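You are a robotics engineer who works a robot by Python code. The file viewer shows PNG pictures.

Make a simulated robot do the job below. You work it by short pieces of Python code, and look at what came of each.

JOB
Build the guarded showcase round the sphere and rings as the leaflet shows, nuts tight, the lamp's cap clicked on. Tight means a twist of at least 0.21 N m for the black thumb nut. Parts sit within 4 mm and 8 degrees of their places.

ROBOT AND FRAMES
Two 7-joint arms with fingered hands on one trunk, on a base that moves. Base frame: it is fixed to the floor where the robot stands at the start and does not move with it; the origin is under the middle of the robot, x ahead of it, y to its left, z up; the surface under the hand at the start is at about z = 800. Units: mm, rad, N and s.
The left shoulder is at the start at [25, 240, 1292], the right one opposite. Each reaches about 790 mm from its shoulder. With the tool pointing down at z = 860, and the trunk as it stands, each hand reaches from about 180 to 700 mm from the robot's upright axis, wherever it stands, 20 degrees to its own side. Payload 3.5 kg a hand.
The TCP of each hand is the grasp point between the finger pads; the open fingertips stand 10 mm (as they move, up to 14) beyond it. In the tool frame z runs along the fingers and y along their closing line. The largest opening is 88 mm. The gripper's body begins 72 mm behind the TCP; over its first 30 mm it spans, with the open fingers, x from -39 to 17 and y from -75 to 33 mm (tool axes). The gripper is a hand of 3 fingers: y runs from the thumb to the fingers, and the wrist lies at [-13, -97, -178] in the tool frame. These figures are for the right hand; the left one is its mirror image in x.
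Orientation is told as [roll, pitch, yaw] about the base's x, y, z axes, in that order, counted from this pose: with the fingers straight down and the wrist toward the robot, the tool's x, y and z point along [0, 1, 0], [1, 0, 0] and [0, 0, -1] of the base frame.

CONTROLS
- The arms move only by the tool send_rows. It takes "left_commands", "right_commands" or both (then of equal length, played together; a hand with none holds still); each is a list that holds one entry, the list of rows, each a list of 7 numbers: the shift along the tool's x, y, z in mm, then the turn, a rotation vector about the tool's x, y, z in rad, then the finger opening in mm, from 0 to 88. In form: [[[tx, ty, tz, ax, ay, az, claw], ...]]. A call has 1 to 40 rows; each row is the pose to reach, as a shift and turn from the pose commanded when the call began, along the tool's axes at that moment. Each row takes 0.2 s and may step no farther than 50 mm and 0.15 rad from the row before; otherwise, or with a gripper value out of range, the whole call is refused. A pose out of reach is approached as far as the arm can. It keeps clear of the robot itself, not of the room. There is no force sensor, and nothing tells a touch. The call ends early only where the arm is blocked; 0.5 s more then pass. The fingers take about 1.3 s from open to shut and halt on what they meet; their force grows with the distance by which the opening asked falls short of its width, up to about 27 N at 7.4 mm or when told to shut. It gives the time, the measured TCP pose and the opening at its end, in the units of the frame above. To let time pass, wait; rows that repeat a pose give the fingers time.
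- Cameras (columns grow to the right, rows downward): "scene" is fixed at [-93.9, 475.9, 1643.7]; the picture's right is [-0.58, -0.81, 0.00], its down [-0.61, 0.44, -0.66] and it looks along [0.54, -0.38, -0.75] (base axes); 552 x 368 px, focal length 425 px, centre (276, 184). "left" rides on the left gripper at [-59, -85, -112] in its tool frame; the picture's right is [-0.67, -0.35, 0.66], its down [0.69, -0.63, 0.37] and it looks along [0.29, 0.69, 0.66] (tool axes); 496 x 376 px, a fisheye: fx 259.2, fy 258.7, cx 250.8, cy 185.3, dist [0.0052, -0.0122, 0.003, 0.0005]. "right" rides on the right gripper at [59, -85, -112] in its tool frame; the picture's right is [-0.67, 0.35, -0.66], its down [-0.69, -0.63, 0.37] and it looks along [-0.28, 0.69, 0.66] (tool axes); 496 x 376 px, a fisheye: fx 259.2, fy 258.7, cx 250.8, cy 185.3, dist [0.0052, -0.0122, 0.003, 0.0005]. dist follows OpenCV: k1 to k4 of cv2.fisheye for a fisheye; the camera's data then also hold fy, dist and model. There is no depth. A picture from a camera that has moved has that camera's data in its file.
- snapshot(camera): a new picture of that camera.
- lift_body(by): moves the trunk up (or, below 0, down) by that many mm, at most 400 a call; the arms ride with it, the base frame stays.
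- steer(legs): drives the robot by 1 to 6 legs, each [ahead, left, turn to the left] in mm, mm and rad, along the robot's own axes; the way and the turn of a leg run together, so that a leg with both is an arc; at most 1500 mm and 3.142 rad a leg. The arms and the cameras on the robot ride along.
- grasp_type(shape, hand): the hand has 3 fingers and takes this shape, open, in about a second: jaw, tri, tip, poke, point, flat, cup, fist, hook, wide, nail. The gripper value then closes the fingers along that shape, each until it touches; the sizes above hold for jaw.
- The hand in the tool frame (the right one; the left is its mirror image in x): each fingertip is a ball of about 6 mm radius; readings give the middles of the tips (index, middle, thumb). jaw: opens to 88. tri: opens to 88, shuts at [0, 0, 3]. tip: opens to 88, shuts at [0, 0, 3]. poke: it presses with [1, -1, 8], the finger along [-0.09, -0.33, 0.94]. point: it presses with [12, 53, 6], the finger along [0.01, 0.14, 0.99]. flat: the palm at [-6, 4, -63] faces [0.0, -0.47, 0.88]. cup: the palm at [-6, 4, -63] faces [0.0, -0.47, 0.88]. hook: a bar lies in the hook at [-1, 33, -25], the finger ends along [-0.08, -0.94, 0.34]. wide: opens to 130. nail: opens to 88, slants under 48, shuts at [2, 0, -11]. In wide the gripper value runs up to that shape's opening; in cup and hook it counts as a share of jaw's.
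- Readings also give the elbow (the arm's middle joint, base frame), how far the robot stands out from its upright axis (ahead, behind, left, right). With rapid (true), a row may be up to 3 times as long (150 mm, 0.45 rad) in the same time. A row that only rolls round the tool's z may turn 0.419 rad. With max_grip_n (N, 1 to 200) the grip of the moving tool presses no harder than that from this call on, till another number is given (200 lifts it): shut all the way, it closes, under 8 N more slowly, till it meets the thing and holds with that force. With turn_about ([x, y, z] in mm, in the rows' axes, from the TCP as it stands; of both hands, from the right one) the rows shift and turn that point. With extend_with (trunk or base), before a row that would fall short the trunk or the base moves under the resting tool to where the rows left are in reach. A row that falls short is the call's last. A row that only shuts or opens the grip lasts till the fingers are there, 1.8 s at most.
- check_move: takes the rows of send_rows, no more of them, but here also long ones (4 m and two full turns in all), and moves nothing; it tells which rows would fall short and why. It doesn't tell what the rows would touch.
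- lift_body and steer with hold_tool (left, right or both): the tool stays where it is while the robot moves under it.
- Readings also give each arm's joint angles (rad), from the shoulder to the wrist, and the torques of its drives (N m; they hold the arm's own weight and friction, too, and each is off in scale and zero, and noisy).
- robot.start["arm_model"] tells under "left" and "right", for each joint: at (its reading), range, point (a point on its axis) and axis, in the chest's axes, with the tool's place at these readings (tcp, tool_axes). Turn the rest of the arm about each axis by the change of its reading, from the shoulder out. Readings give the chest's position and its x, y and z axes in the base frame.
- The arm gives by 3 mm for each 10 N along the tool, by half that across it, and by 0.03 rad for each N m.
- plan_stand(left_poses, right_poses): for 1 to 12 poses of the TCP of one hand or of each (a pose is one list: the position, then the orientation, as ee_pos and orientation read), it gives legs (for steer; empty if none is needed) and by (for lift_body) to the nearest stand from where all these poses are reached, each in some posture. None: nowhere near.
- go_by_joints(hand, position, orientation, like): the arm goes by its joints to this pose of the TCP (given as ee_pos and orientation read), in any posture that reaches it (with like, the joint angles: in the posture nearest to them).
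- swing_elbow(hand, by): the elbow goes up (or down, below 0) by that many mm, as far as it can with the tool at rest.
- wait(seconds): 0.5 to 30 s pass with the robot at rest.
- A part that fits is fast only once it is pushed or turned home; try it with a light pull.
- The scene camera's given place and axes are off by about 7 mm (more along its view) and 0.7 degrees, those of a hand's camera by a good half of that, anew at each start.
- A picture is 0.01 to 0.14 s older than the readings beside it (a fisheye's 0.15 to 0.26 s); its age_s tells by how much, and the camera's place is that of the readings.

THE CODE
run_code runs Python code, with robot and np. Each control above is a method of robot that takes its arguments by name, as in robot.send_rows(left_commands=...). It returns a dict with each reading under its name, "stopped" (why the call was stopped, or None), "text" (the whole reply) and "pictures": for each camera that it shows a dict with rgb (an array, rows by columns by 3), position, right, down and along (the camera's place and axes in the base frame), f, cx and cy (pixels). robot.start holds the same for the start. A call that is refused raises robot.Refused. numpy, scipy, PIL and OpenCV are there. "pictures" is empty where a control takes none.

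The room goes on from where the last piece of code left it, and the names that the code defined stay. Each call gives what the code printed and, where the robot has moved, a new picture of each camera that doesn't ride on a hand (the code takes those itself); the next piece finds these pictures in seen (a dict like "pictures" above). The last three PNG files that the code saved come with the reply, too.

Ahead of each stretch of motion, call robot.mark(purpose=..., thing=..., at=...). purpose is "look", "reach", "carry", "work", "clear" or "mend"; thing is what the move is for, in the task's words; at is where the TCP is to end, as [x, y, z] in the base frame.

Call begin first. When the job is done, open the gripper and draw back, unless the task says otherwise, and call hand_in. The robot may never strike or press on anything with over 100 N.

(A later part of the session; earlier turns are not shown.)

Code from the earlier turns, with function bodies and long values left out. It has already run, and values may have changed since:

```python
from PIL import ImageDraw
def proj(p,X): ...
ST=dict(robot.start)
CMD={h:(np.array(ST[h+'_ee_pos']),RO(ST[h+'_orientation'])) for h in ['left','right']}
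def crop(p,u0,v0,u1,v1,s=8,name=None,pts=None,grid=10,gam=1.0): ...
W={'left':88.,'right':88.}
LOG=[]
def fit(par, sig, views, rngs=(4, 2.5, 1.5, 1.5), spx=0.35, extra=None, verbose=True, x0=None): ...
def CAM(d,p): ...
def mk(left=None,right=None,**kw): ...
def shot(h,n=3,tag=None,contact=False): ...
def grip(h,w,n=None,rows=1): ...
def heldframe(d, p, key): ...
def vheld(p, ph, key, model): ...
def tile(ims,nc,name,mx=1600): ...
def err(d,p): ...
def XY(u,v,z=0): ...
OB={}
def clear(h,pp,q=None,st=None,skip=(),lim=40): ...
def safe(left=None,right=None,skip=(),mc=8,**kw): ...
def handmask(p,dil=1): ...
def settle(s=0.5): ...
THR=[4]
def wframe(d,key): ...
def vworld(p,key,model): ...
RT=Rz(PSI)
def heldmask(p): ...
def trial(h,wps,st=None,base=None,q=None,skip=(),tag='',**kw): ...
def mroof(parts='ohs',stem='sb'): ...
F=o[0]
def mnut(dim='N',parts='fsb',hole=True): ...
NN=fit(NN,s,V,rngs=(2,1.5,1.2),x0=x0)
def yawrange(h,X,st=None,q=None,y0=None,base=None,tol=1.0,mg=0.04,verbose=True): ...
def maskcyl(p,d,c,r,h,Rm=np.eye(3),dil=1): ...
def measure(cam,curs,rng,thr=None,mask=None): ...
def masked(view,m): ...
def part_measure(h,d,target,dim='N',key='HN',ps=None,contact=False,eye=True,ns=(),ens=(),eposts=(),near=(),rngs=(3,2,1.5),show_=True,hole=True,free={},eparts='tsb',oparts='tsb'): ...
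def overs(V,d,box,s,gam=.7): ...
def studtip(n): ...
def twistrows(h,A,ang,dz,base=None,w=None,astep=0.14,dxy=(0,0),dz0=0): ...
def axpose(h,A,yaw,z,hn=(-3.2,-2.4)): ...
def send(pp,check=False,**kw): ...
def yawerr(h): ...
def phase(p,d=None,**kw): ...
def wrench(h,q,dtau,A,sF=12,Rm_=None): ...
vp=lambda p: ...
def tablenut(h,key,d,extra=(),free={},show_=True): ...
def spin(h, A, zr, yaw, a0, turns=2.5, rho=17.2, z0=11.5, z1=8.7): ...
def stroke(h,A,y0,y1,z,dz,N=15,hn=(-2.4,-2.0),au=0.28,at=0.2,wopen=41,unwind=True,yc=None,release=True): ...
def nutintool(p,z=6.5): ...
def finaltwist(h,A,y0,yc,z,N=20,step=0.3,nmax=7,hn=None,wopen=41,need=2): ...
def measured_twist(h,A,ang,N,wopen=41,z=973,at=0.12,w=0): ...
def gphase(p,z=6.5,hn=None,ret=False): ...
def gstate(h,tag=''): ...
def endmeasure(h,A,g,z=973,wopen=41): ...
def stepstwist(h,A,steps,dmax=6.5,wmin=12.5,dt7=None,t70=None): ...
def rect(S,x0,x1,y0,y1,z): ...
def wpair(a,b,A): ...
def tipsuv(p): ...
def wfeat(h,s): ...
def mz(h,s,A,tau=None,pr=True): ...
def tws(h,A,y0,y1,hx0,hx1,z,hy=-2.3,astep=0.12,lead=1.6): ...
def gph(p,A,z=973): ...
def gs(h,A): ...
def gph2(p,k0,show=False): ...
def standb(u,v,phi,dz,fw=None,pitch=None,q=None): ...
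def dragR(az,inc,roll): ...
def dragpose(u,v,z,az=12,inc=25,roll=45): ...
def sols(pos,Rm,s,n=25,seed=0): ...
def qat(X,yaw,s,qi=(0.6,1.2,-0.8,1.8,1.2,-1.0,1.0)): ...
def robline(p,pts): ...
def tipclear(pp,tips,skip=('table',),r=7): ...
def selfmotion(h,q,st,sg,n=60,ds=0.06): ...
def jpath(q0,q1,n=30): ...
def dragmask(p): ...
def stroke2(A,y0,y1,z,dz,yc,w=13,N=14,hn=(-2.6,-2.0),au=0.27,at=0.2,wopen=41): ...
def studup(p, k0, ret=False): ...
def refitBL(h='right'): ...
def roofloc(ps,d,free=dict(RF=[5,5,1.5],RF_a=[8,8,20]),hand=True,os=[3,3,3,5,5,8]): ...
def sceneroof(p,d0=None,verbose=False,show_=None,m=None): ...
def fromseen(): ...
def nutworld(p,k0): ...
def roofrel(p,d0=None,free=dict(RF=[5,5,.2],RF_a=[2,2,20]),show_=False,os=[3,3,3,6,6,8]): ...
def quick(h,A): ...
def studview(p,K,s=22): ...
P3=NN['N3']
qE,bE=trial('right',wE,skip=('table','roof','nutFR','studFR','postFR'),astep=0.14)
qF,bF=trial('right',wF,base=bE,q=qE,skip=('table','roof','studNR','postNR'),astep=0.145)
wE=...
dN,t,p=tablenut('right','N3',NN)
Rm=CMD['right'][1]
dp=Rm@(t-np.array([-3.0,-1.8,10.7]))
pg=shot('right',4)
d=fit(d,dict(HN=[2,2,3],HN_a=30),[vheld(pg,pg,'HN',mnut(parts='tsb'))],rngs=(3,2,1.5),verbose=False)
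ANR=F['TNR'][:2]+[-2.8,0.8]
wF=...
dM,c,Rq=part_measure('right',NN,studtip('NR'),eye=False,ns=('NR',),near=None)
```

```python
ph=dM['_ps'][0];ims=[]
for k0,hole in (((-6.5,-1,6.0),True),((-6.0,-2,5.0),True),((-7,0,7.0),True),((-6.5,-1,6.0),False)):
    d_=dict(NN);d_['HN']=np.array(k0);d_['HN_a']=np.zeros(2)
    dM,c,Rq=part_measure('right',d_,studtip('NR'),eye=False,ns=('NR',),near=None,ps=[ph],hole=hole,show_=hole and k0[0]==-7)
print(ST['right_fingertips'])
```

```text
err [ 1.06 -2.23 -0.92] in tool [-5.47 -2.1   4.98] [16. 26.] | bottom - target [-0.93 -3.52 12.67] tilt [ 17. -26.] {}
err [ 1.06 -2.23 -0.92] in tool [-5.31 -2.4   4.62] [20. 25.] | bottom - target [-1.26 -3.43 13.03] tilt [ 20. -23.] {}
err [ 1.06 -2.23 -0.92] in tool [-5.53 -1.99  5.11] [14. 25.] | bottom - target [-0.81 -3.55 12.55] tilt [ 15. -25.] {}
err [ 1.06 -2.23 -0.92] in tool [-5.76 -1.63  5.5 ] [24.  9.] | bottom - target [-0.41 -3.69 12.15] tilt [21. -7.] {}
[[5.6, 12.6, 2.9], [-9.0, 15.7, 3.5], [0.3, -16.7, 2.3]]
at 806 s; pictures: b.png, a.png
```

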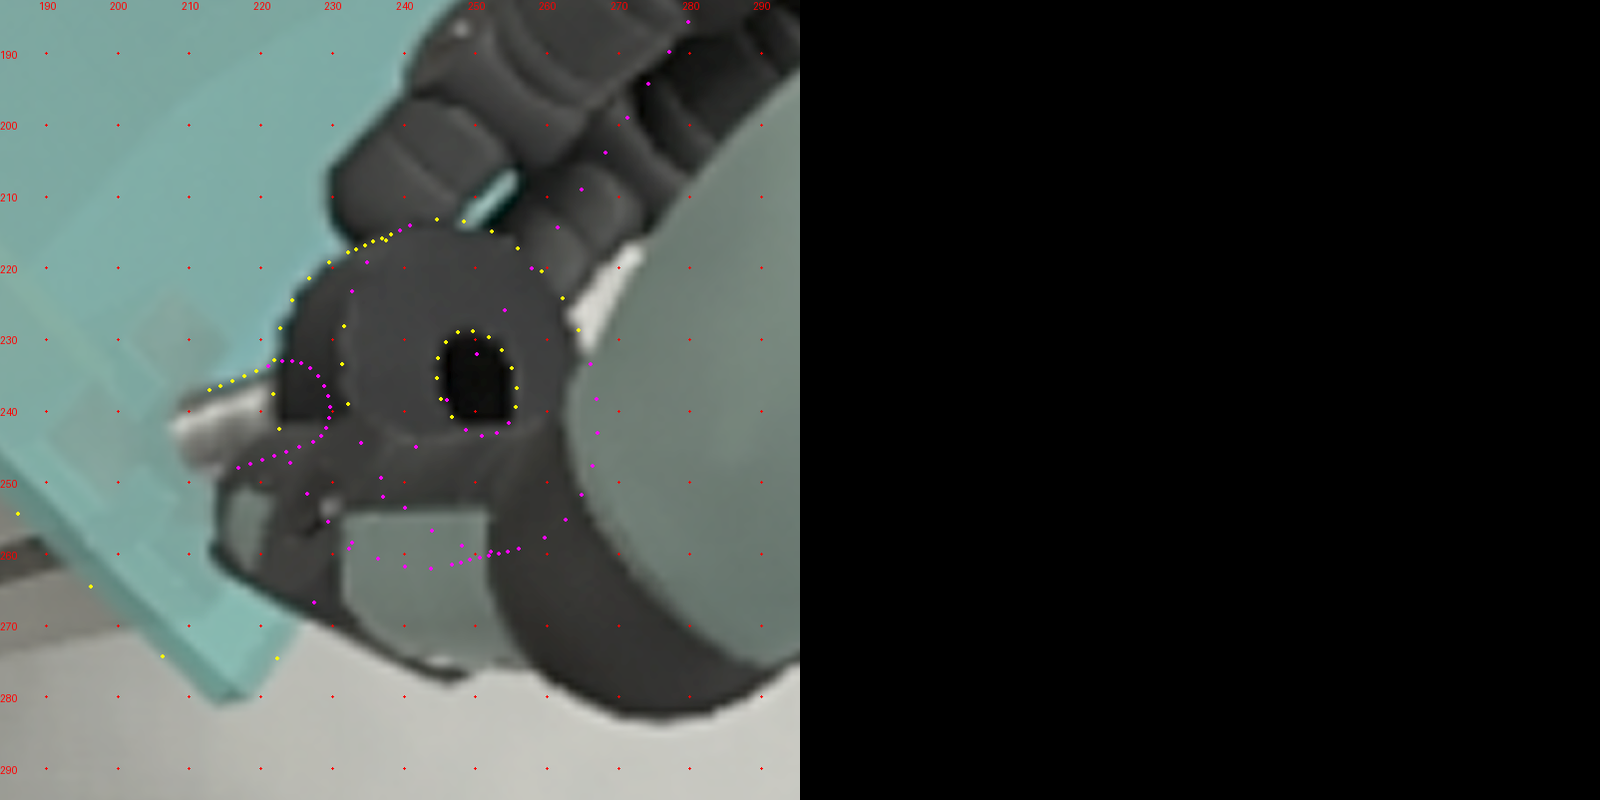

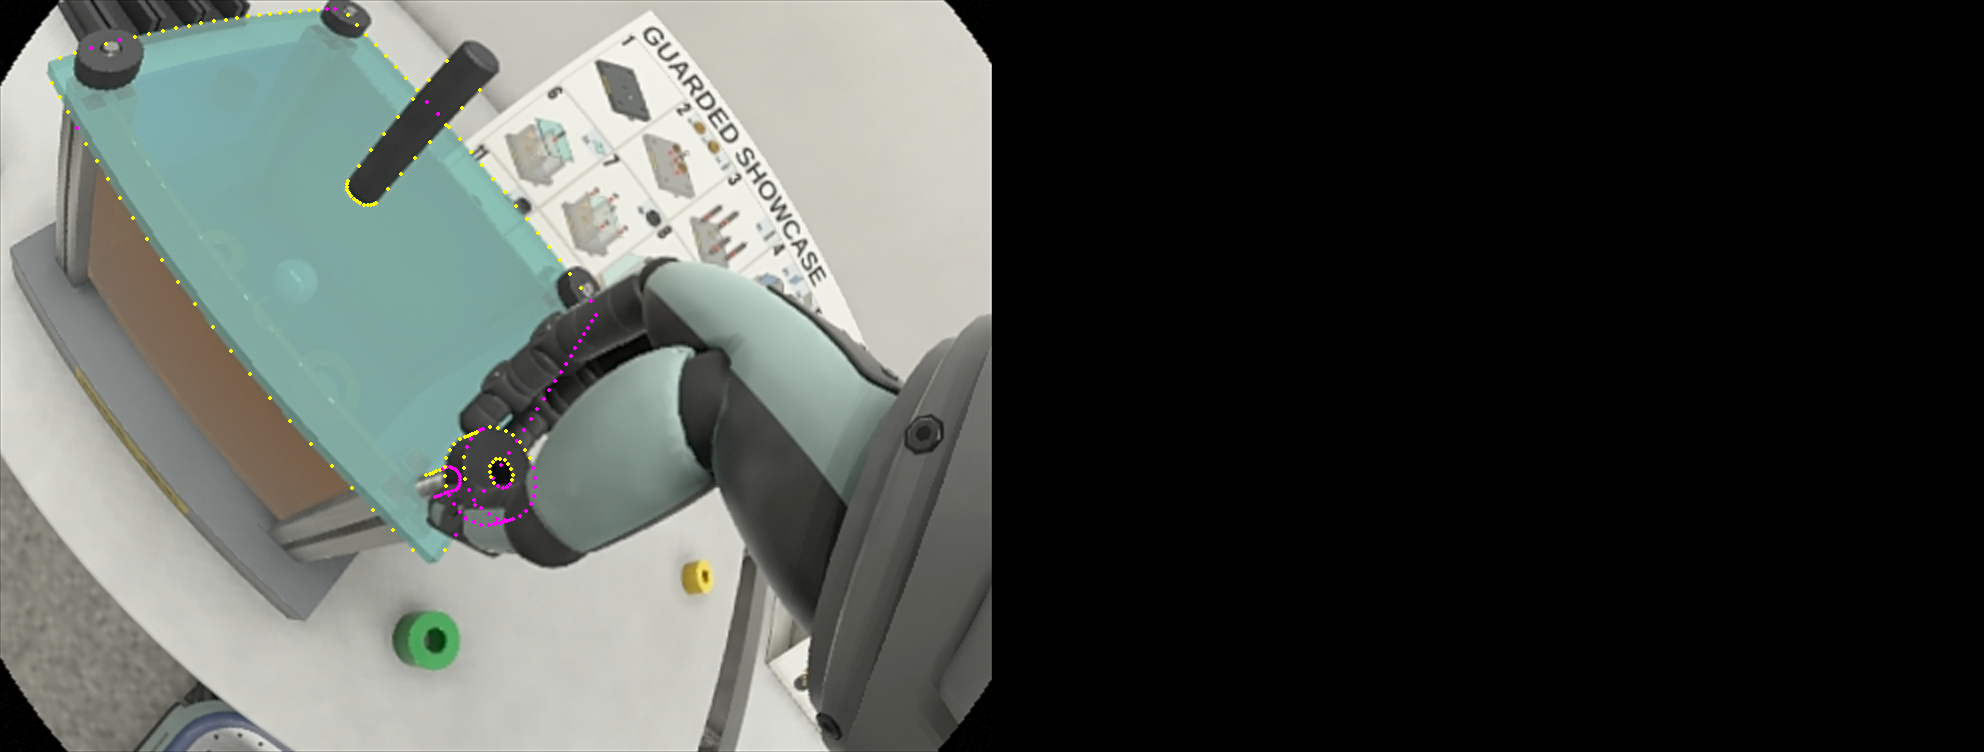

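```python
def studfoot(p,d,n,s=26,off=(0,0)):
    cam=CAM(d,p);c,Rq=wframe(d,'T'+n);c=c+np.r_[off,0];t=np.linspace(0,2*np.pi,24,endpoint=False);X=lambda r,z:c+np.c_[r*np.cos(t),r*np.sin(t),np.full(24,z)]@Rq.T
    uv=proj(cam,c+Rq[:,2]*9);b=(int(uv[0]-15),int(uv[1]-13),int(uv[0]+15),int(uv[1]+13));im=crop(cam,*b,s,grid=0,gam=.9);dr=ImageDraw.Draw(im)
    for r,z,col in((3.85,965-c[2],(255,0,0)),(3.85,19.3,(0,255,0))):
        for u,v in proj(cam,X(r,z)):x,y=(u-b[0]+.5)*s,(v-b[1]+.5)*s;dr.ellipse([x-2,y-2,x+2,y+2],fill=col)
    cr,Rr_=wframe(d,'RF');sx,sy=dict(FR=(1,-1),NR=(-1,-1))[n];hc=cr+Rr_@np.array([sx*d['Rx'],sy*d['Ry'],0])
    for u,v in proj(cam,hc+np.c_[5.2*np.cos(t),5.2*np.sin(t),0*t]):x,y=(u-b[0]+.5)*s,(v-b[1]+.5)*s;dr.ellipse([x-2,y-2,x+2,y+2],fill=(0,0,255))
    return im
pF=[p for p in LOG[376:384] if p['h']=='right'];print([p['id'] for p in pF]);d_=dict(NN);d_['HN']=np.array([-3.2,0,7.8]);dF,_,_=part_measure('right',d_,studtip('FR'),eye=False,ns=('FR',),near=None,ps=[LOG[377]],show_=False)
tile([studfoot(ph,dM,'NR'),studfoot(LOG[377],dF,'FR')],2,'a.png')
```

```text
[376, 377, 378, 379, 380, 381, 382, 383]
err [ 3.51 -1.05 -0.23] in tool [-3.13  0.06  7.72] [18. 65.] | bottom - target [ 5.98 -0.53 10.75] tilt [ 29. -59.] {}
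at 806 s; pictures: a.png
```

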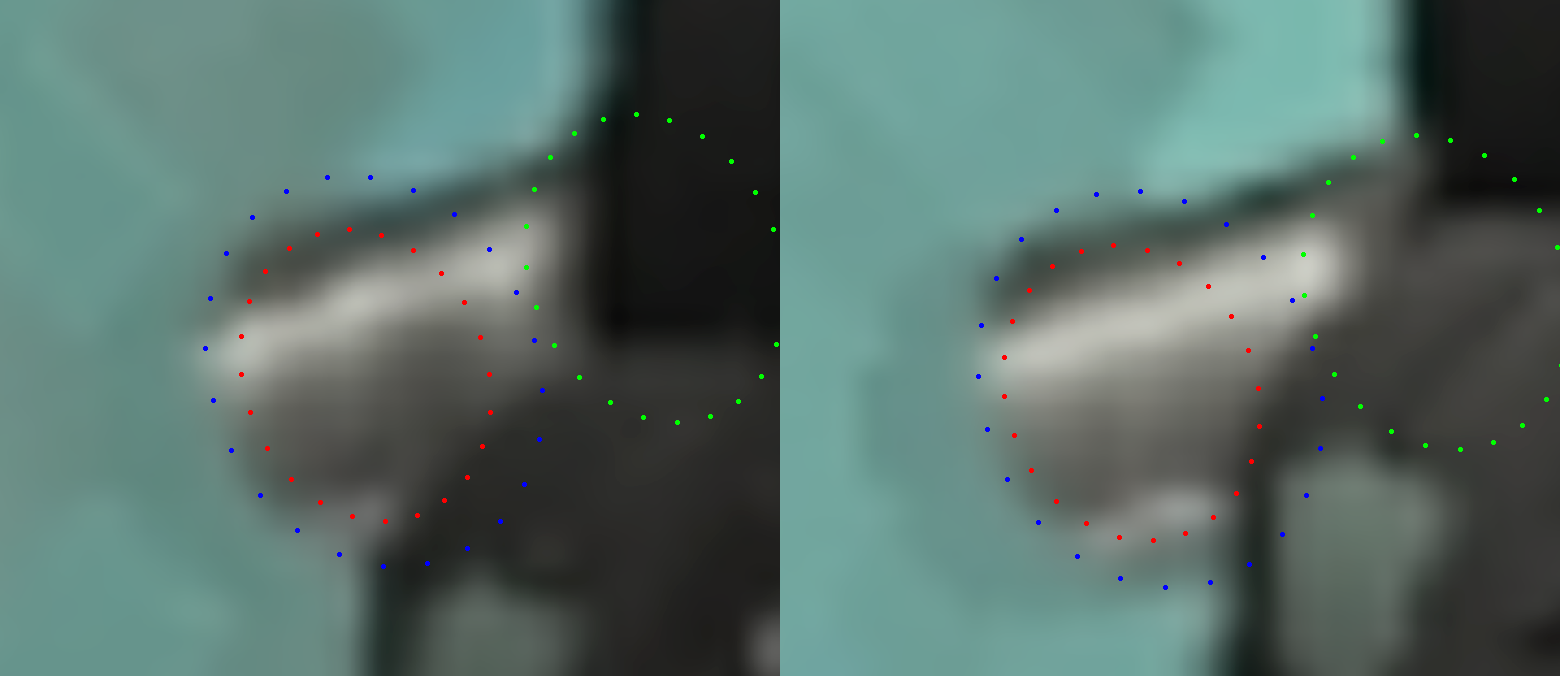

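```python
p0,Rm=CMD['right'];dp=np.array([0.75,3.55,-5.2])
send({'right':[(p0+dp*a,Rm,0.) for a in(.5,1)]});settle()
d_=dict(NN);d_['HN']=np.array([-5.6,-1.8,5.3]);d_['HN_a']=np.zeros(2)
dM,c,Rq=part_measure('right',d_,studtip('NR'),eye=False,ns=('NR',),near=None)
part_measure('right',d_,studtip('NR'),eye=False,ns=('NR',),near=None,ps=dM['_ps'],hole=False,show_=False);print(ST['right_fingertips'])
```

```text
err [-3.45 -3.09  2.06] in tool [-5.44 -1.81  5.45] [-7. 26.] | bottom - target [-4.41 -0.75 10.  ] tilt [ -8. -27.] {}
err [-3.45 -3.09  2.06] in tool [-5.62 -1.52  5.75] [20.  2.] | bottom - target [-4.08 -0.86  9.7 ] tilt [13.  2.] {}
[[5.6, 12.6, 2.9], [-9.0, 15.7, 3.5], [0.3, -16.7, 2.3]]
at 807 s; pictures: scene, b.png, a.png
```

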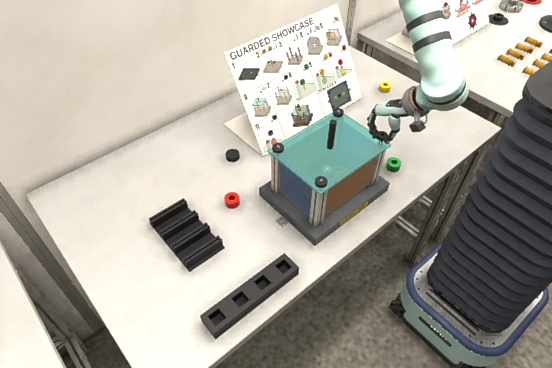

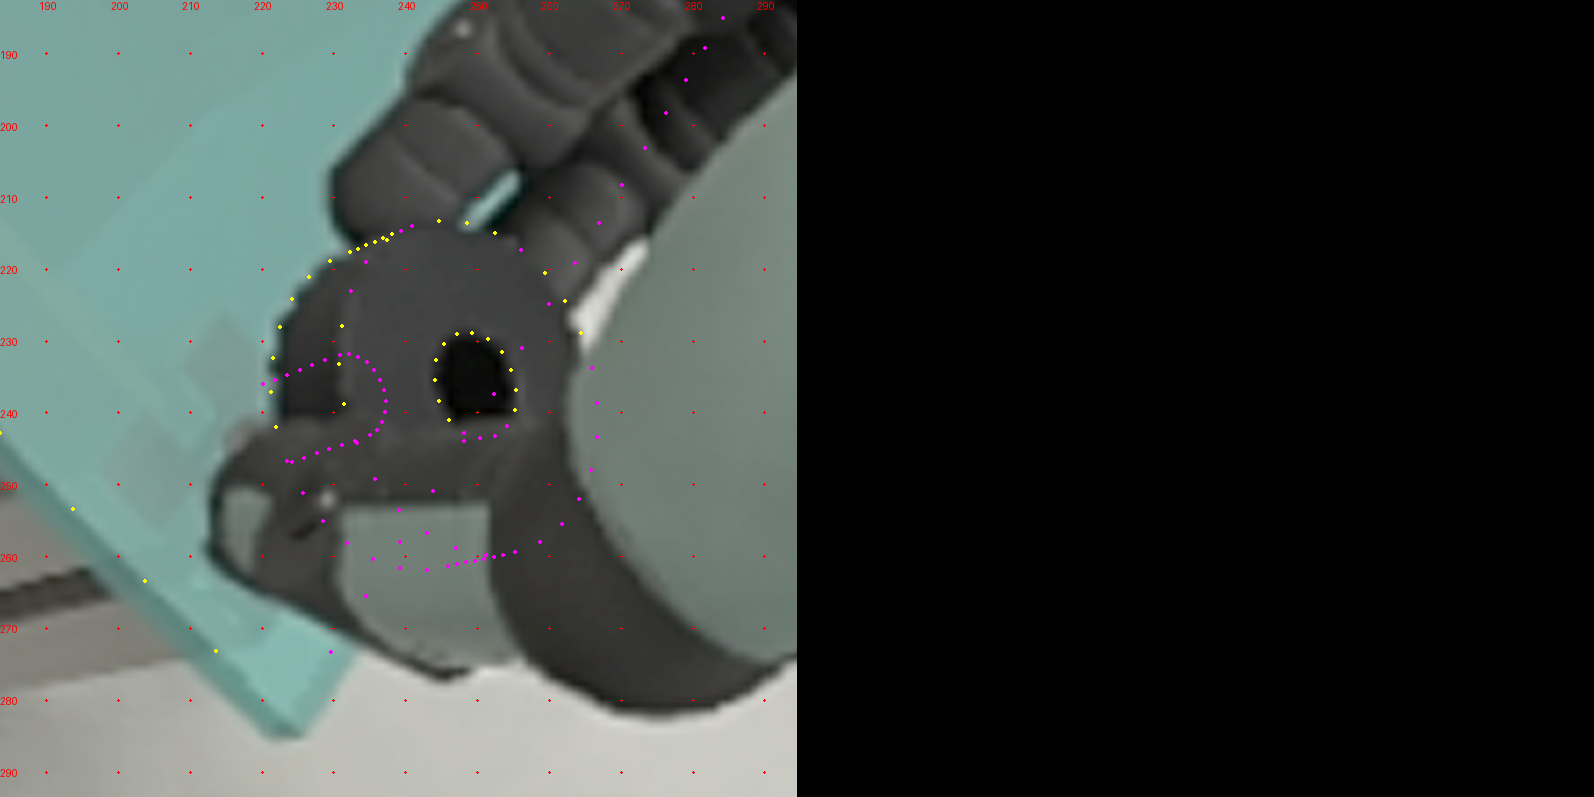

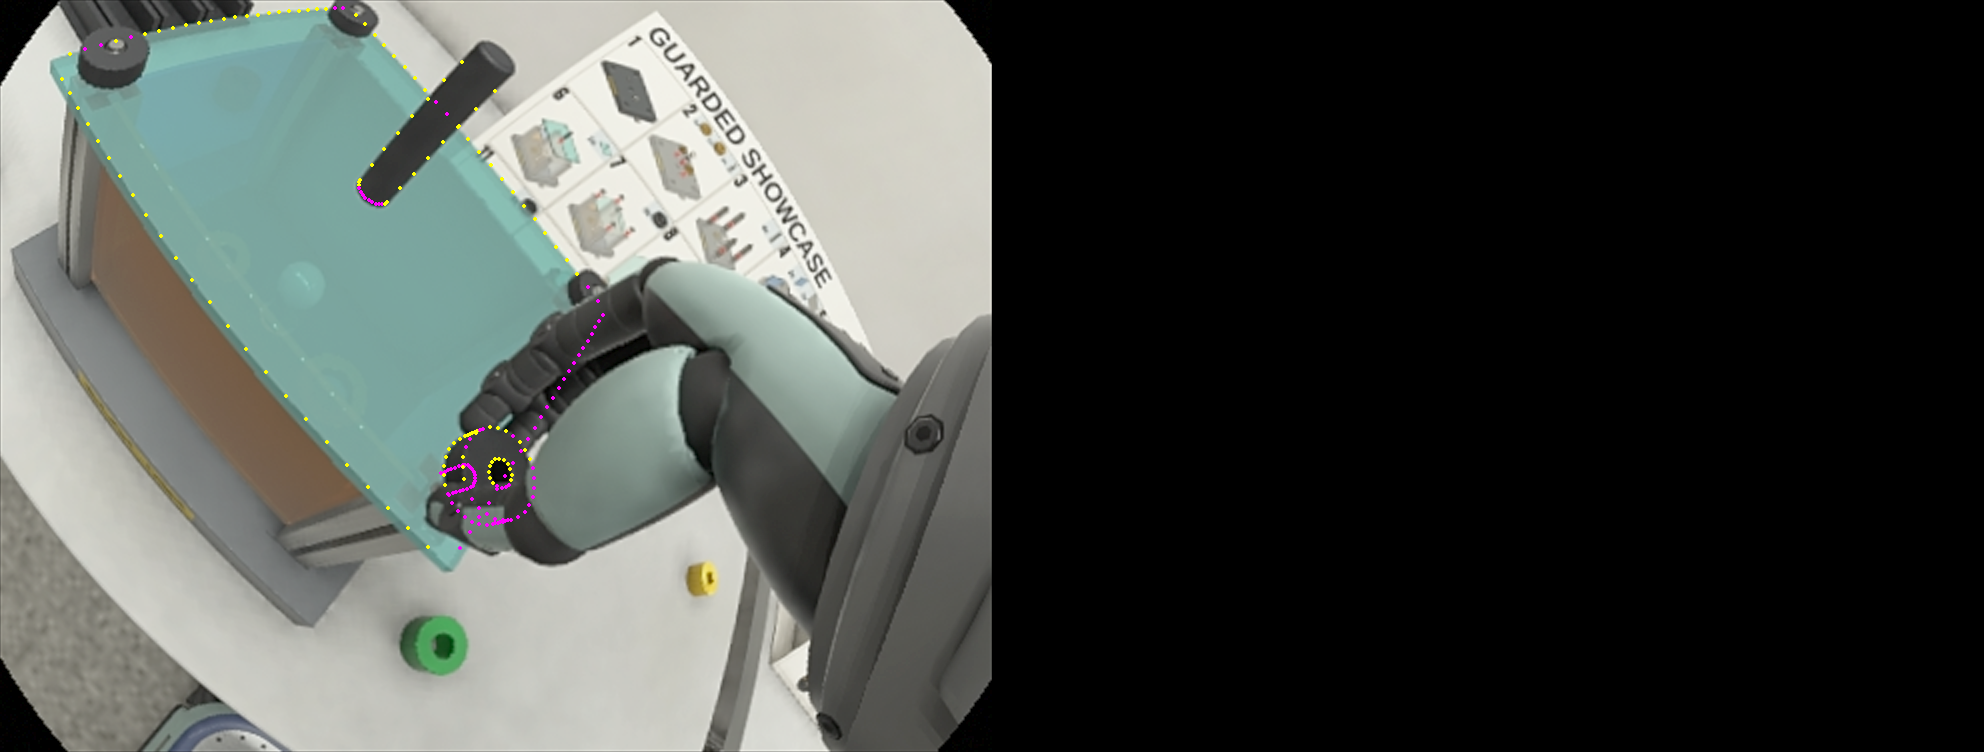

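```python
def roofviews(p,d,m,nuts=('FL','NL','FR'),stem='fsb'):
    V=[masked(vworld(p,'RF',mroof('os',stem)),m)]
    for n in nuts:
        def mm(d,cam,c,Rm,n=n):
            sx,sy=dict(FR=(1,-1),NR=(-1,-1),FL=(1,1),NL=(-1,1))[n];return mnut(parts='tsb',hole=False)(d,cam,c+Rm@np.array([sx*69.9,sy*100.,4.3]),Rm)
        V.append(masked(vworld(p,'RF',mm),m))
    return V
def vscore(V,d,tol=0.5):
    s=0
    for v in V:
        cam,cs=v(d);M=measure(cam,cs,1.2,mask=LOG[cam['id']].get('mask'));r=((proj(cam,np.vstack([c.X for c in cs]))-M['q'])*M['n']).sum(1)[M['ok']];s+=np.exp(-(r/tol)**2).sum()
    return s
def locroof(p,d,m,e0=(1,-2,-.5),nuts=('FL','NL','FR'),stem='fsb',n=7,verbose=True):
    d=dict(d);d['_c']=np.array(d['RF']);THR[0]=3;LOG[p['id']]['mask']=np.zeros_like(m);k='o%d'%p['id'];V=roofviews(p,d,m,nuts,stem);V0=roofviews(p,d,m,(),stem)
    d[k]=np.zeros(6);base=np.array(e0)-err(d,p);rg=np.random.default_rng(0);out=[]
    for i in range(n):
        x0={k:np.r_[base+(rg.normal(0,1.5,3) if i else 0),0,0,0]};d[k]=np.zeros(6)
        e=fit(d,{k:[3,3,2,3,3,4]},V,rngs=(3,2,1.5),x0=x0,verbose=False);e=fit(d,{k:[3,3,2,3,3,4]},V0,rngs=(1.5,1.2),x0=e,verbose=False);out.append((vscore(V,e),e))
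    out.sort(key=lambda o:-o[0]);THR[0]=4
    if verbose:print('  loc',[(round(s),np.round(err(e,p),1).tolist()) for s,e in out[:4]])
    return out[0][1],V
def pm2(d,k0,target,dim='N',key='HN',p=None,e0=(1,-2,-.5),nuts=('FL','NL','FR'),stem='fsb',hole=True,show_=True,contact=False,h='right',parts='tsb',sig=[2,2,1.5]):
    p=p or shot(h,5,contact=contact);d=dict(d);d[key]=np.array(k0,float);d[key+'_a']=np.zeros(2);d['o%d'%p['id']]=np.zeros(6);THR[0]=3
    heldmask(p);mh=p['mask'].copy();handmask(p);mall=p['mask'].copy();LOG[p['id']]['mask']=np.zeros_like(mh)
    Vn=masked(vheld(p,p,key,mnut(dim,parts,hole)),mh);d=fit(d,{key:sig,key+'_a':30},[Vn],rngs=(3,2,1.5,1.2),verbose=False)
    c,Rq=heldframe(d,p,key);m=mall|maskcyl(p,d,c,d[dim+'_r'],d[dim+'_h'],Rq);d,V=locroof(p,d,m,e0,nuts,stem)
    c,Rq=heldframe(d,p,key);tg=np.array(target(d) if callable(target) else target)
    print('err',np.round(err(d,p),2),'in tool',np.round(d[key],2),np.round(d[key+'_a']),'| bottom - target',np.round(c-tg,2),'tilt',np.round(Rq[:2,2]*1000))
    if show_:
        cam=CAM(d,p);uv=proj(cam,c);hs=259*(d[dim+'_r']*2+4)/np.linalg.norm(cam['position']-c)
        tile([overs(V+[Vn],d,(0,0,496,376),2),overs(V+[Vn],d,(uv[0]-hs,uv[1]-hs,uv[0]+hs,uv[1]+hs),376/hs)],2,'a.png',mx=1984)
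    d['_p']=p;return d,c,Rq
p1_=dM['_ps'][0]
pm2(NN,(-5.6,-1.8,5.3),studtip('NR'),p=ph,show_=False)
dM,c,Rq=pm2(NN,(-5.6,-1.8,5.3),studtip('NR'),p=p1_)
```

```text
loc [(142, [1.3, -2.2, -1.3]), (142, [1.3, -2.2, -1.3]), (142, [1.3, -2.2, -1.3]), (142, [1.3, -2.2, -1.3])]
err [ 1.26 -2.17 -1.32] in tool [-5.47 -2.18  4.91] [19. 20.] | bottom - target [-0.81 -3.47 12.34] tilt [ 18. -20.]
  loc [(137, [0.7, -1.3, -0.3]), (137, [0.7, -1.3, -0.3]), (137, [0.7, -1.3, -0.3]), (137, [0.7, -1.3, -0.3])]
err [ 0.69 -1.35 -0.33] in tool [-5.47 -1.91  5.41] [-1. 21.] | bottom - target [-0.36  0.97  7.63] tilt [ -2. -26.]
at 807 s; pictures: a.png
```

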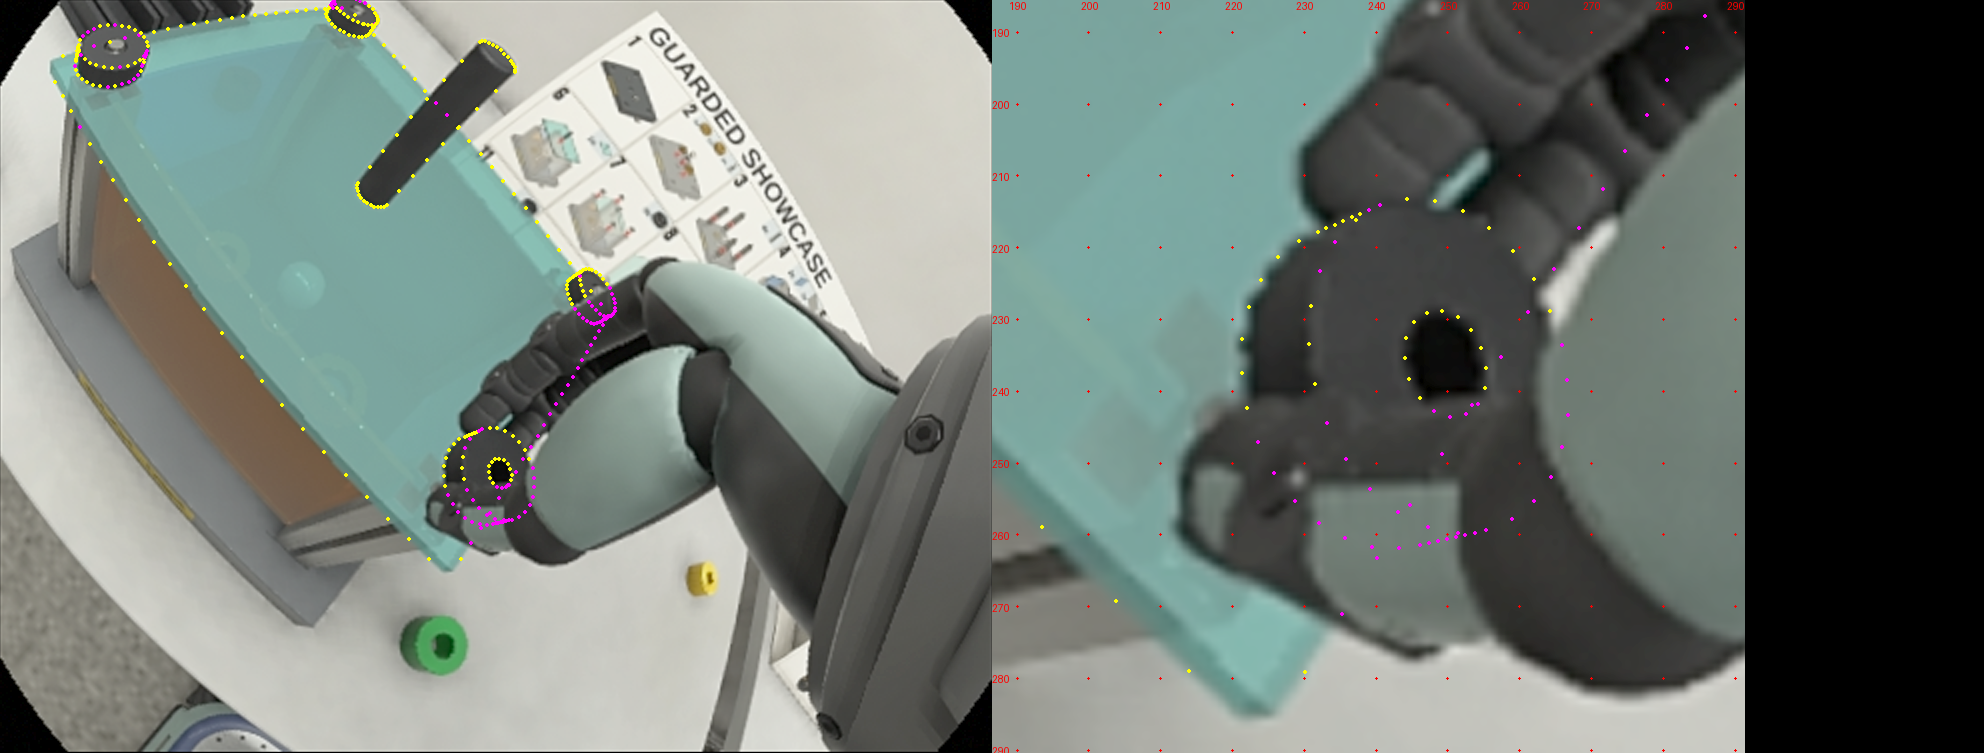

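```python
p0,Rm=CMD['right'];t0=np.array(ST['right_joint torques']);dp=np.array([0.35,-0.5,-6.5])
send({'right':[(p0+dp*[1,1,a],Rm,0.) for a in(.15,.45,.75,1)]});settle();print(ST['right_fingertips'])
x=wrench('right',ST['right_joint angles'],np.array(ST['right_joint torques'])-t0,c)
dM,c,Rq=pm2(NN,dM['HN'],studtip('NR'),e0=(0.9,-1.7,-.5))
```

```text
[[5.6, 12.6, 2.9], [-9.0, 15.7, 3.5], [0.3, -16.7, 2.3]]
  hand pushes with [ 0.57  0.01  0.9   0.05  0.   -0.03] ± [0.59 0.05]
  loc [(113, [1.3, -1.5, -1.5]), (113, [1.3, -1.5, -1.5]), (113, [1.3, -1.5, -1.5]), (113, [1.3, -1.5, -1.5])]
err [ 1.33 -1.51 -1.51] in tool [-5.23 -2.47  4.78] [10.  5.] | bottom - target [0.01 0.42 0.58] tilt [ 8. -6.]
at 809 s; pictures: scene, a.png
```

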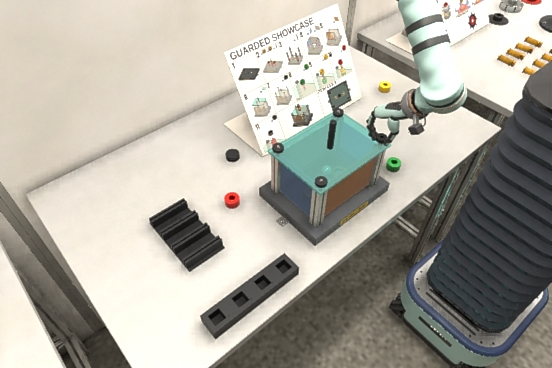

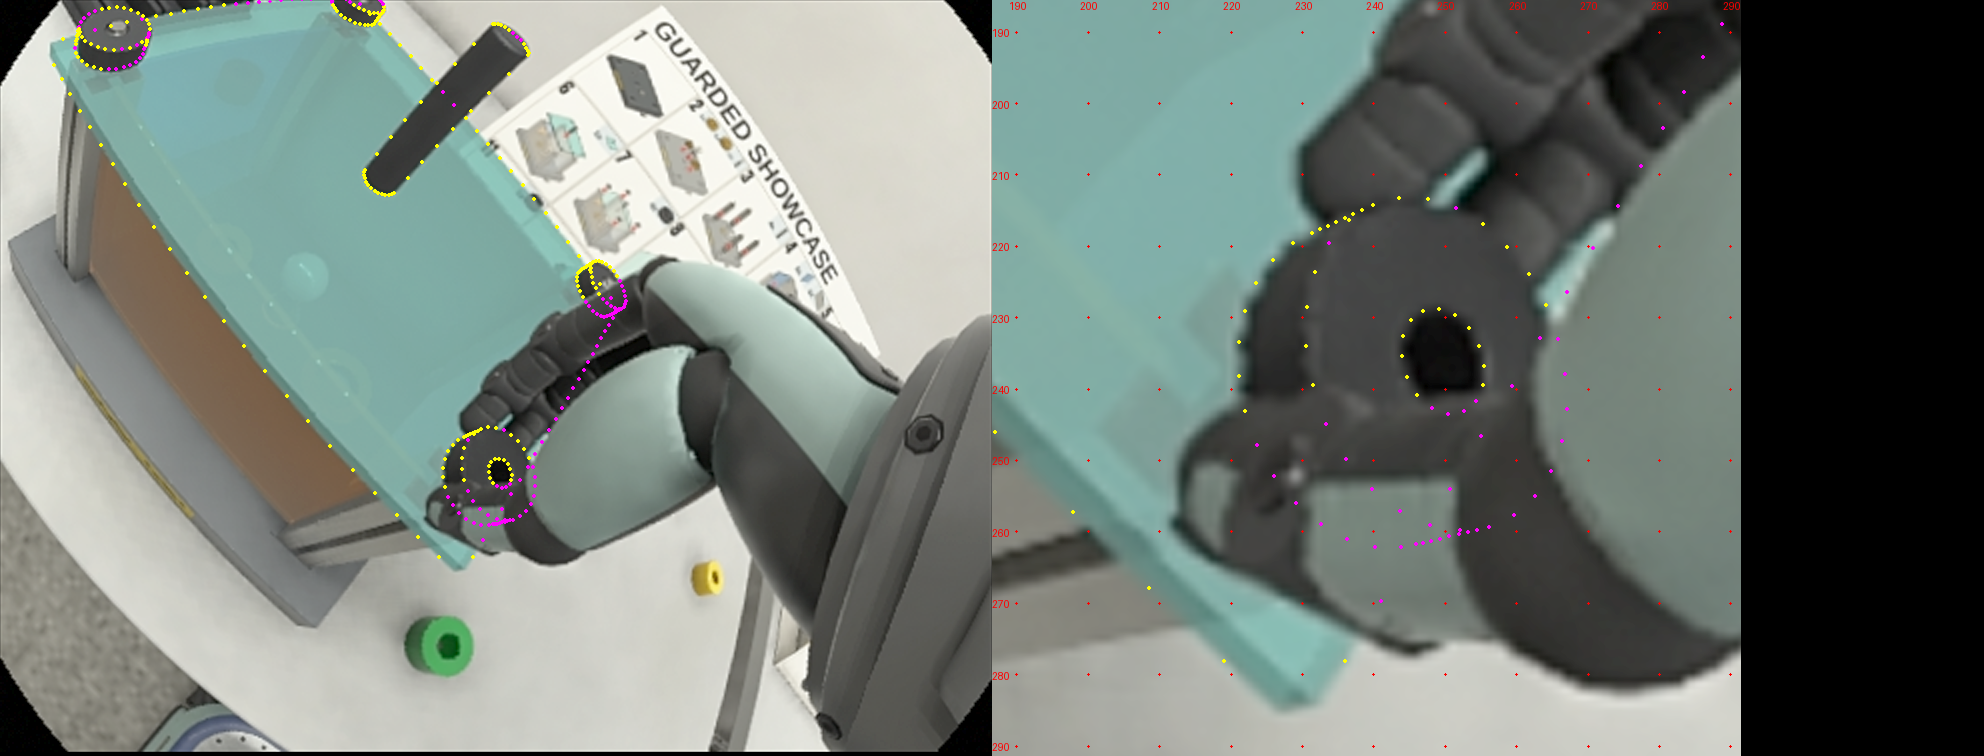

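```python
robot.mark(purpose='work',thing='near-right thumb nut',at=[357,-153,977])
p0,Rm=CMD['right'];AN=(p0+Rm@np.array([-5.35,-2.2,0]))[:2];print(AN,p0)
rows=[(p0+[0,0,dz],Rm,0.) for dz in(-1.5,-3.8,-5.6)]
rows+=twistrows('right',AN,-4.3,-0.9,astep=0.19,dz0=-0.9,base=(rows[-1][0],Rm));t_=send({'right':rows},True,rapid=True).split('\n')[0];print(len(rows),t_);clear('right',rows,skip=('roof','studNR','postNR'))
assert 'every' in t_
send({'right':rows},rapid=True,max_grip_n=10);g=gs('right',AN)
crop(g,200,190,300,280,7,'a.png',grid=0,gam=.6)
```

```text
[ 357.18 -152.77] [ 358.18 -147.07  985.3 ]
27 every row is in reach
  right elbow z min 1184 end [ 570.37 -467.47 1183.81] q [ 0.11  1.01 -0.42  1.94 -2.47  1.04  2.88] | clear {'stem': (30, 'cam', 12)}
yaw 126.1 w 20.4 [[6.1, 12.2, 2.6], [-8.4, 16.4, 3.0], [-0.2, -16.8, 2.1]] nut [-4.7 -0.4  4.9] Mz 0.07 0.03 Fx -2.2 Fy 3.4 phase (6.6, 0.1, array([-6.8,  0.3,  8. ]))
at 815 s; pictures: scene, a.png
```

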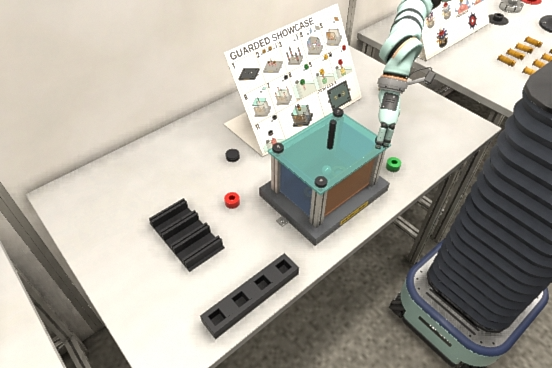

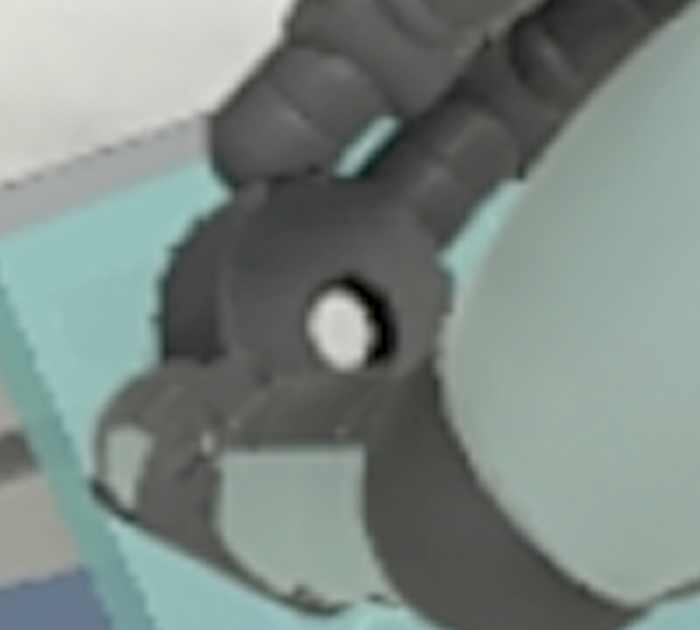

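```python
import inspect
import time
p=gs('right',AN)
from PIL import Image
Image.fromarray(p['rgb']).resize((992,752),Image.LANCZOS).save('a.png')
s=shot('scene',4)
Image.fromarray(s['rgb']).resize((1104,736),Image.LANCZOS).save('b.png')
print(CMD['right'][0],W)
```

```text
yaw 126.1 w 20.4 [[6.1, 12.2, 2.6], [-8.4, 16.4, 3.0], [-0.2, -16.8, 2.1]] nut [-4.7 -0.4  4.9] Mz -0.01 -0.0 Fx -2.2 Fy 3.4 phase (4.9, 0.12, array([-6.6,  0. ,  7.9]))
[ 351.56 -154.14  977.9 ] {'left': 44.0, 'right': 0.0}
at 816 s; pictures: scene, a.png, b.png
```

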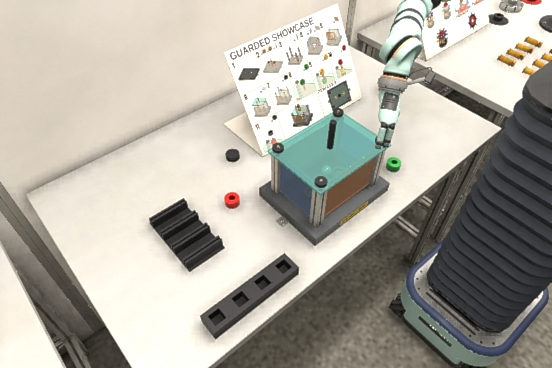

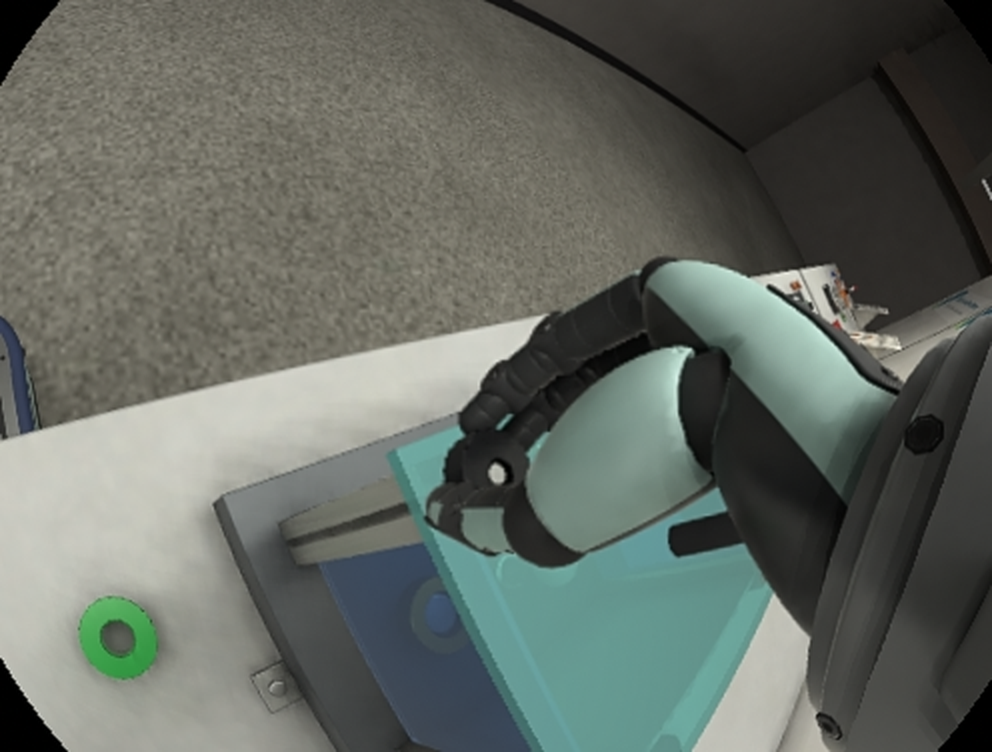

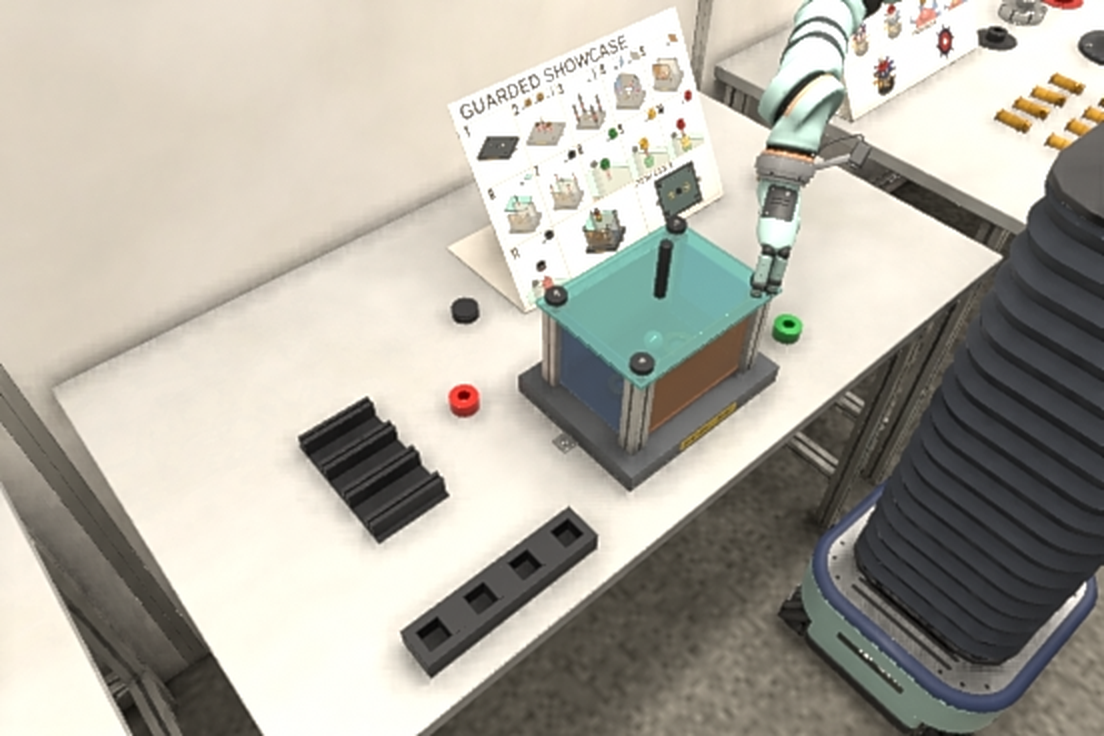

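```python
robot.mark(purpose='work',thing='near-right thumb nut',at=[float(AN[0]),float(AN[1]),979.0])
pb=stroke2(AN,6.5,2.2,980.0,-0.9,yc=2.2,hn=(-2.6,-1.7))
p=gs('right',AN)
print(studup(p,(-3,-1.5,7)))
tile([crop(pb,200,190,310,290,6,grid=0,gam=.6),crop(p,200,190,310,290,6,grid=0,gam=.6)],2,'a.png')
print(roofrel(pb)[0]['RF'])
```

```text
grip right 41.2 [[5.8, 26.0, 2.7], [-8.8, 26.8, 2.5], [-0.1, -27.7, 2.2]]
grip right 20.4 [[5.5, 13.0, 2.5], [-9.9, 17.3, 2.4], [1.1, -17.8, 2.3]]
yaw 126.1 w 18.7 [[5.2, 12.4, 2.4], [-8.3, 15.9, 3.0], [-0.1, -17.5, 2.1]] nut [-3.7  0.3  6.2] Mz -0.1 -0.07 Fx -4.7 Fy 1.6 phase (-1.9, 0.12, array([-4.4,  1.7,  9.3]))
(-1.7, array([-5.4, -1.3,  7.6]))
423 right yaw 2.2 roof-plate uv [ -0.45   0.88 135.6 ] [ 0.  -0.1  3.3] n [46, 28] rms [0.13, 0.15] own [-0.2  1.6 -1.6 -0.6 -1.2  0.4]
[418.04 -47.14 964.71]
at 828 s; pictures: scene, a.png
```

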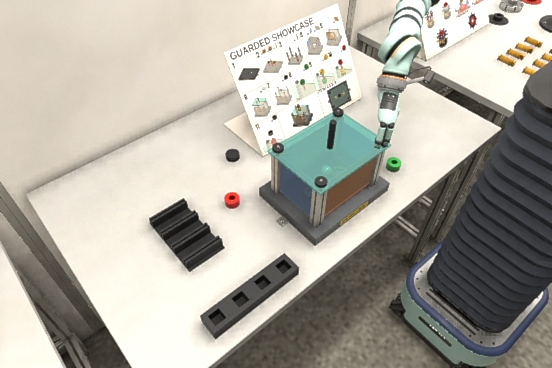

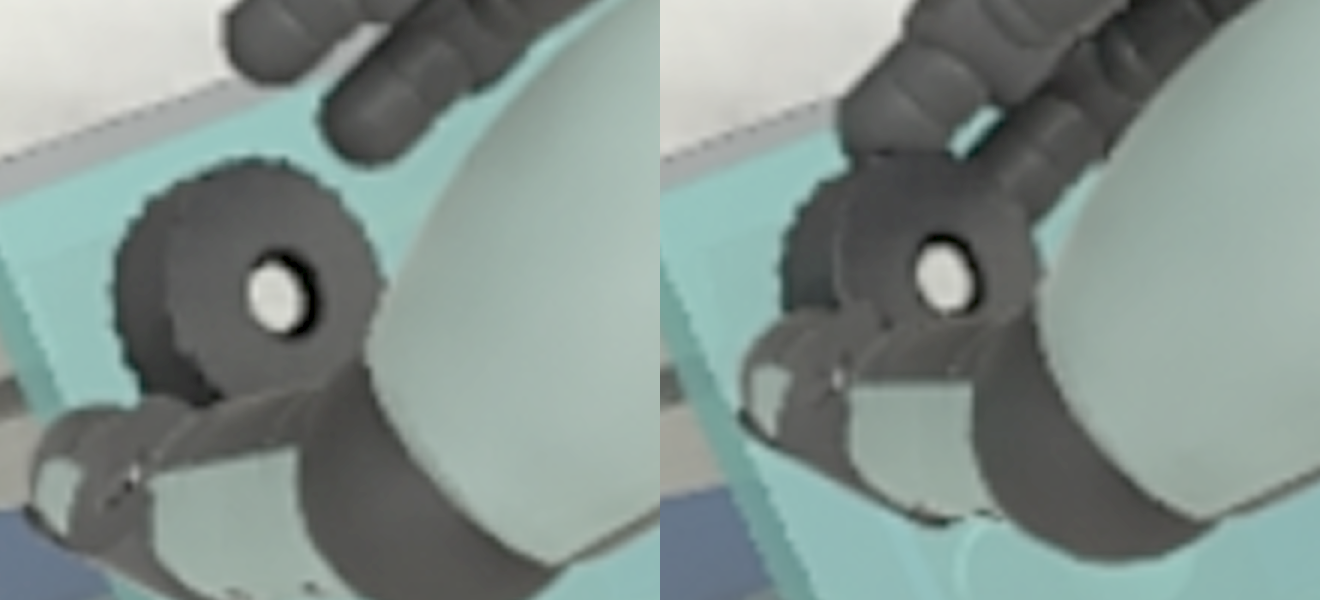

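```python
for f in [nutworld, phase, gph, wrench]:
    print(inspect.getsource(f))
try:
    print(studup(pb,(-5,0,6)))
    r=nutworld(pb,AN) 
    print(r)
except Exception as e: print('E',e)
print(pb['tcp'],p['tcp'],CMD['right'][0])
```

```text
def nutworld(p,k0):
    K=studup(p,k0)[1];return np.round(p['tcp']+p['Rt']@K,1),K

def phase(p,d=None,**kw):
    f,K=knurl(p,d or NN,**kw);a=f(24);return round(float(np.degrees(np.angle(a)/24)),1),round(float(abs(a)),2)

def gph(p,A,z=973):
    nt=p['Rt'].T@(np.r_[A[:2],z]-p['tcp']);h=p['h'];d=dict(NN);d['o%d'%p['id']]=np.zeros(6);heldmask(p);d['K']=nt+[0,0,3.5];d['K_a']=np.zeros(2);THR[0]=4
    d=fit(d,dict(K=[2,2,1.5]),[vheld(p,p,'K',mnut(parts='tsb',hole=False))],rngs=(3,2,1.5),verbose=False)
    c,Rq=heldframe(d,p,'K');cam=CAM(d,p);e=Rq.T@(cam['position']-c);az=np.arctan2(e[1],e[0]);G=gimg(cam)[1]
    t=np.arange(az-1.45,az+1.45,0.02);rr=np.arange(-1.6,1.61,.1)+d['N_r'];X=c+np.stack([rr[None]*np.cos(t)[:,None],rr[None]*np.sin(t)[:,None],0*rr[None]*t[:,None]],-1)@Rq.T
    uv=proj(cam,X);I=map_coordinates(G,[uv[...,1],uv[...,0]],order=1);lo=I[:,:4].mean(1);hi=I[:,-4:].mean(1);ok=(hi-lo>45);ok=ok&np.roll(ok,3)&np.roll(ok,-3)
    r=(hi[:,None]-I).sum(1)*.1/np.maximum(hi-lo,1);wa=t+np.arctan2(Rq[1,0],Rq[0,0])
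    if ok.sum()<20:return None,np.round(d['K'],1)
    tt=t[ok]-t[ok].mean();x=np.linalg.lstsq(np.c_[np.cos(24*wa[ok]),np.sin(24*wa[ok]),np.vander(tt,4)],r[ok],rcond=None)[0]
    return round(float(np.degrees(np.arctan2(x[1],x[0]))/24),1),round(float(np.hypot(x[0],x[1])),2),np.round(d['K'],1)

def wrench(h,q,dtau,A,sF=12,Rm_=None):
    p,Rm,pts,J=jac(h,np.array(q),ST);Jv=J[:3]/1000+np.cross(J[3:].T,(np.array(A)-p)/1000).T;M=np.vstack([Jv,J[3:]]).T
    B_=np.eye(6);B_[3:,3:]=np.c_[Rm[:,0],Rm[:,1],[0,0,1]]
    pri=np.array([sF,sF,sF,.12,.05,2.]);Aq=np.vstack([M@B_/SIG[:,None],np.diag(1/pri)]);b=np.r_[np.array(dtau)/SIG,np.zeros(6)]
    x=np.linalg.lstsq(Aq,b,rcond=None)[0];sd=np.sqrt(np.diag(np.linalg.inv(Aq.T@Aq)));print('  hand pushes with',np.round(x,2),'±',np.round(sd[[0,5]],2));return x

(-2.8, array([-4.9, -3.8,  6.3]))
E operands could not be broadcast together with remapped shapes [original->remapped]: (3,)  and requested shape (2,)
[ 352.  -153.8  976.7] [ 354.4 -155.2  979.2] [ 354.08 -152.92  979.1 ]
at 828 s; pictures: none, as the robot has not moved
```

```python
AN=np.array([358.3,-154.4])
pb=stroke2(AN,6.5,2.2,979.2,-0.9,yc=2.2,hn=(-2.6,-1.7))
p=gs('right',AN)
print(studup(p,(-3,-1.5,7)),p['tcp'],CMD['right'][0])
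tile([crop(pb,200,190,310,290,6,grid=0,gam=.6),crop(p,200,190,310,290,6,grid=0,gam=.6)],2,'a.png')
print(roofrel(pb)[0]['RF'])
```

```text
grip right 41.5 [[4.3, 25.6, 3.8], [-8.9, 27.0, 3.5], [0.3, -27.8, 3.8]]
grip right 24.1 [[5.3, 15.3, 2.3], [-8.1, 16.6, 2.7], [1.5, -16.8, 1.9]]
yaw 126.1 w 20.6 [[4.8, 14.1, 3.0], [-9.1, 16.7, 2.3], [0.5, -16.8, 2.2]] nut [-3.1 -2.2  6.3] Mz -0.15 -0.11 Fx -4.3 Fy 2.2 phase (2.1, 0.13, array([-4.6,  0.7, 10. ]))
(-0.6, array([-4.3,  0.1,  9.2])) [ 354.5 -154.4  979.3] [ 355.2  -154.56  978.3 ]
425 right yaw 2.2 roof-plate uv [ -0.25   1.16 135.6 ] [ 0.2 -0.   3.1] n [44, 29] rms [0.14, 0.12] own [-0.1  1.6 -1.4 -2.  -1.   1.4]
[418.21 -46.84 964.71]
at 840 s; pictures: scene, a.png
```

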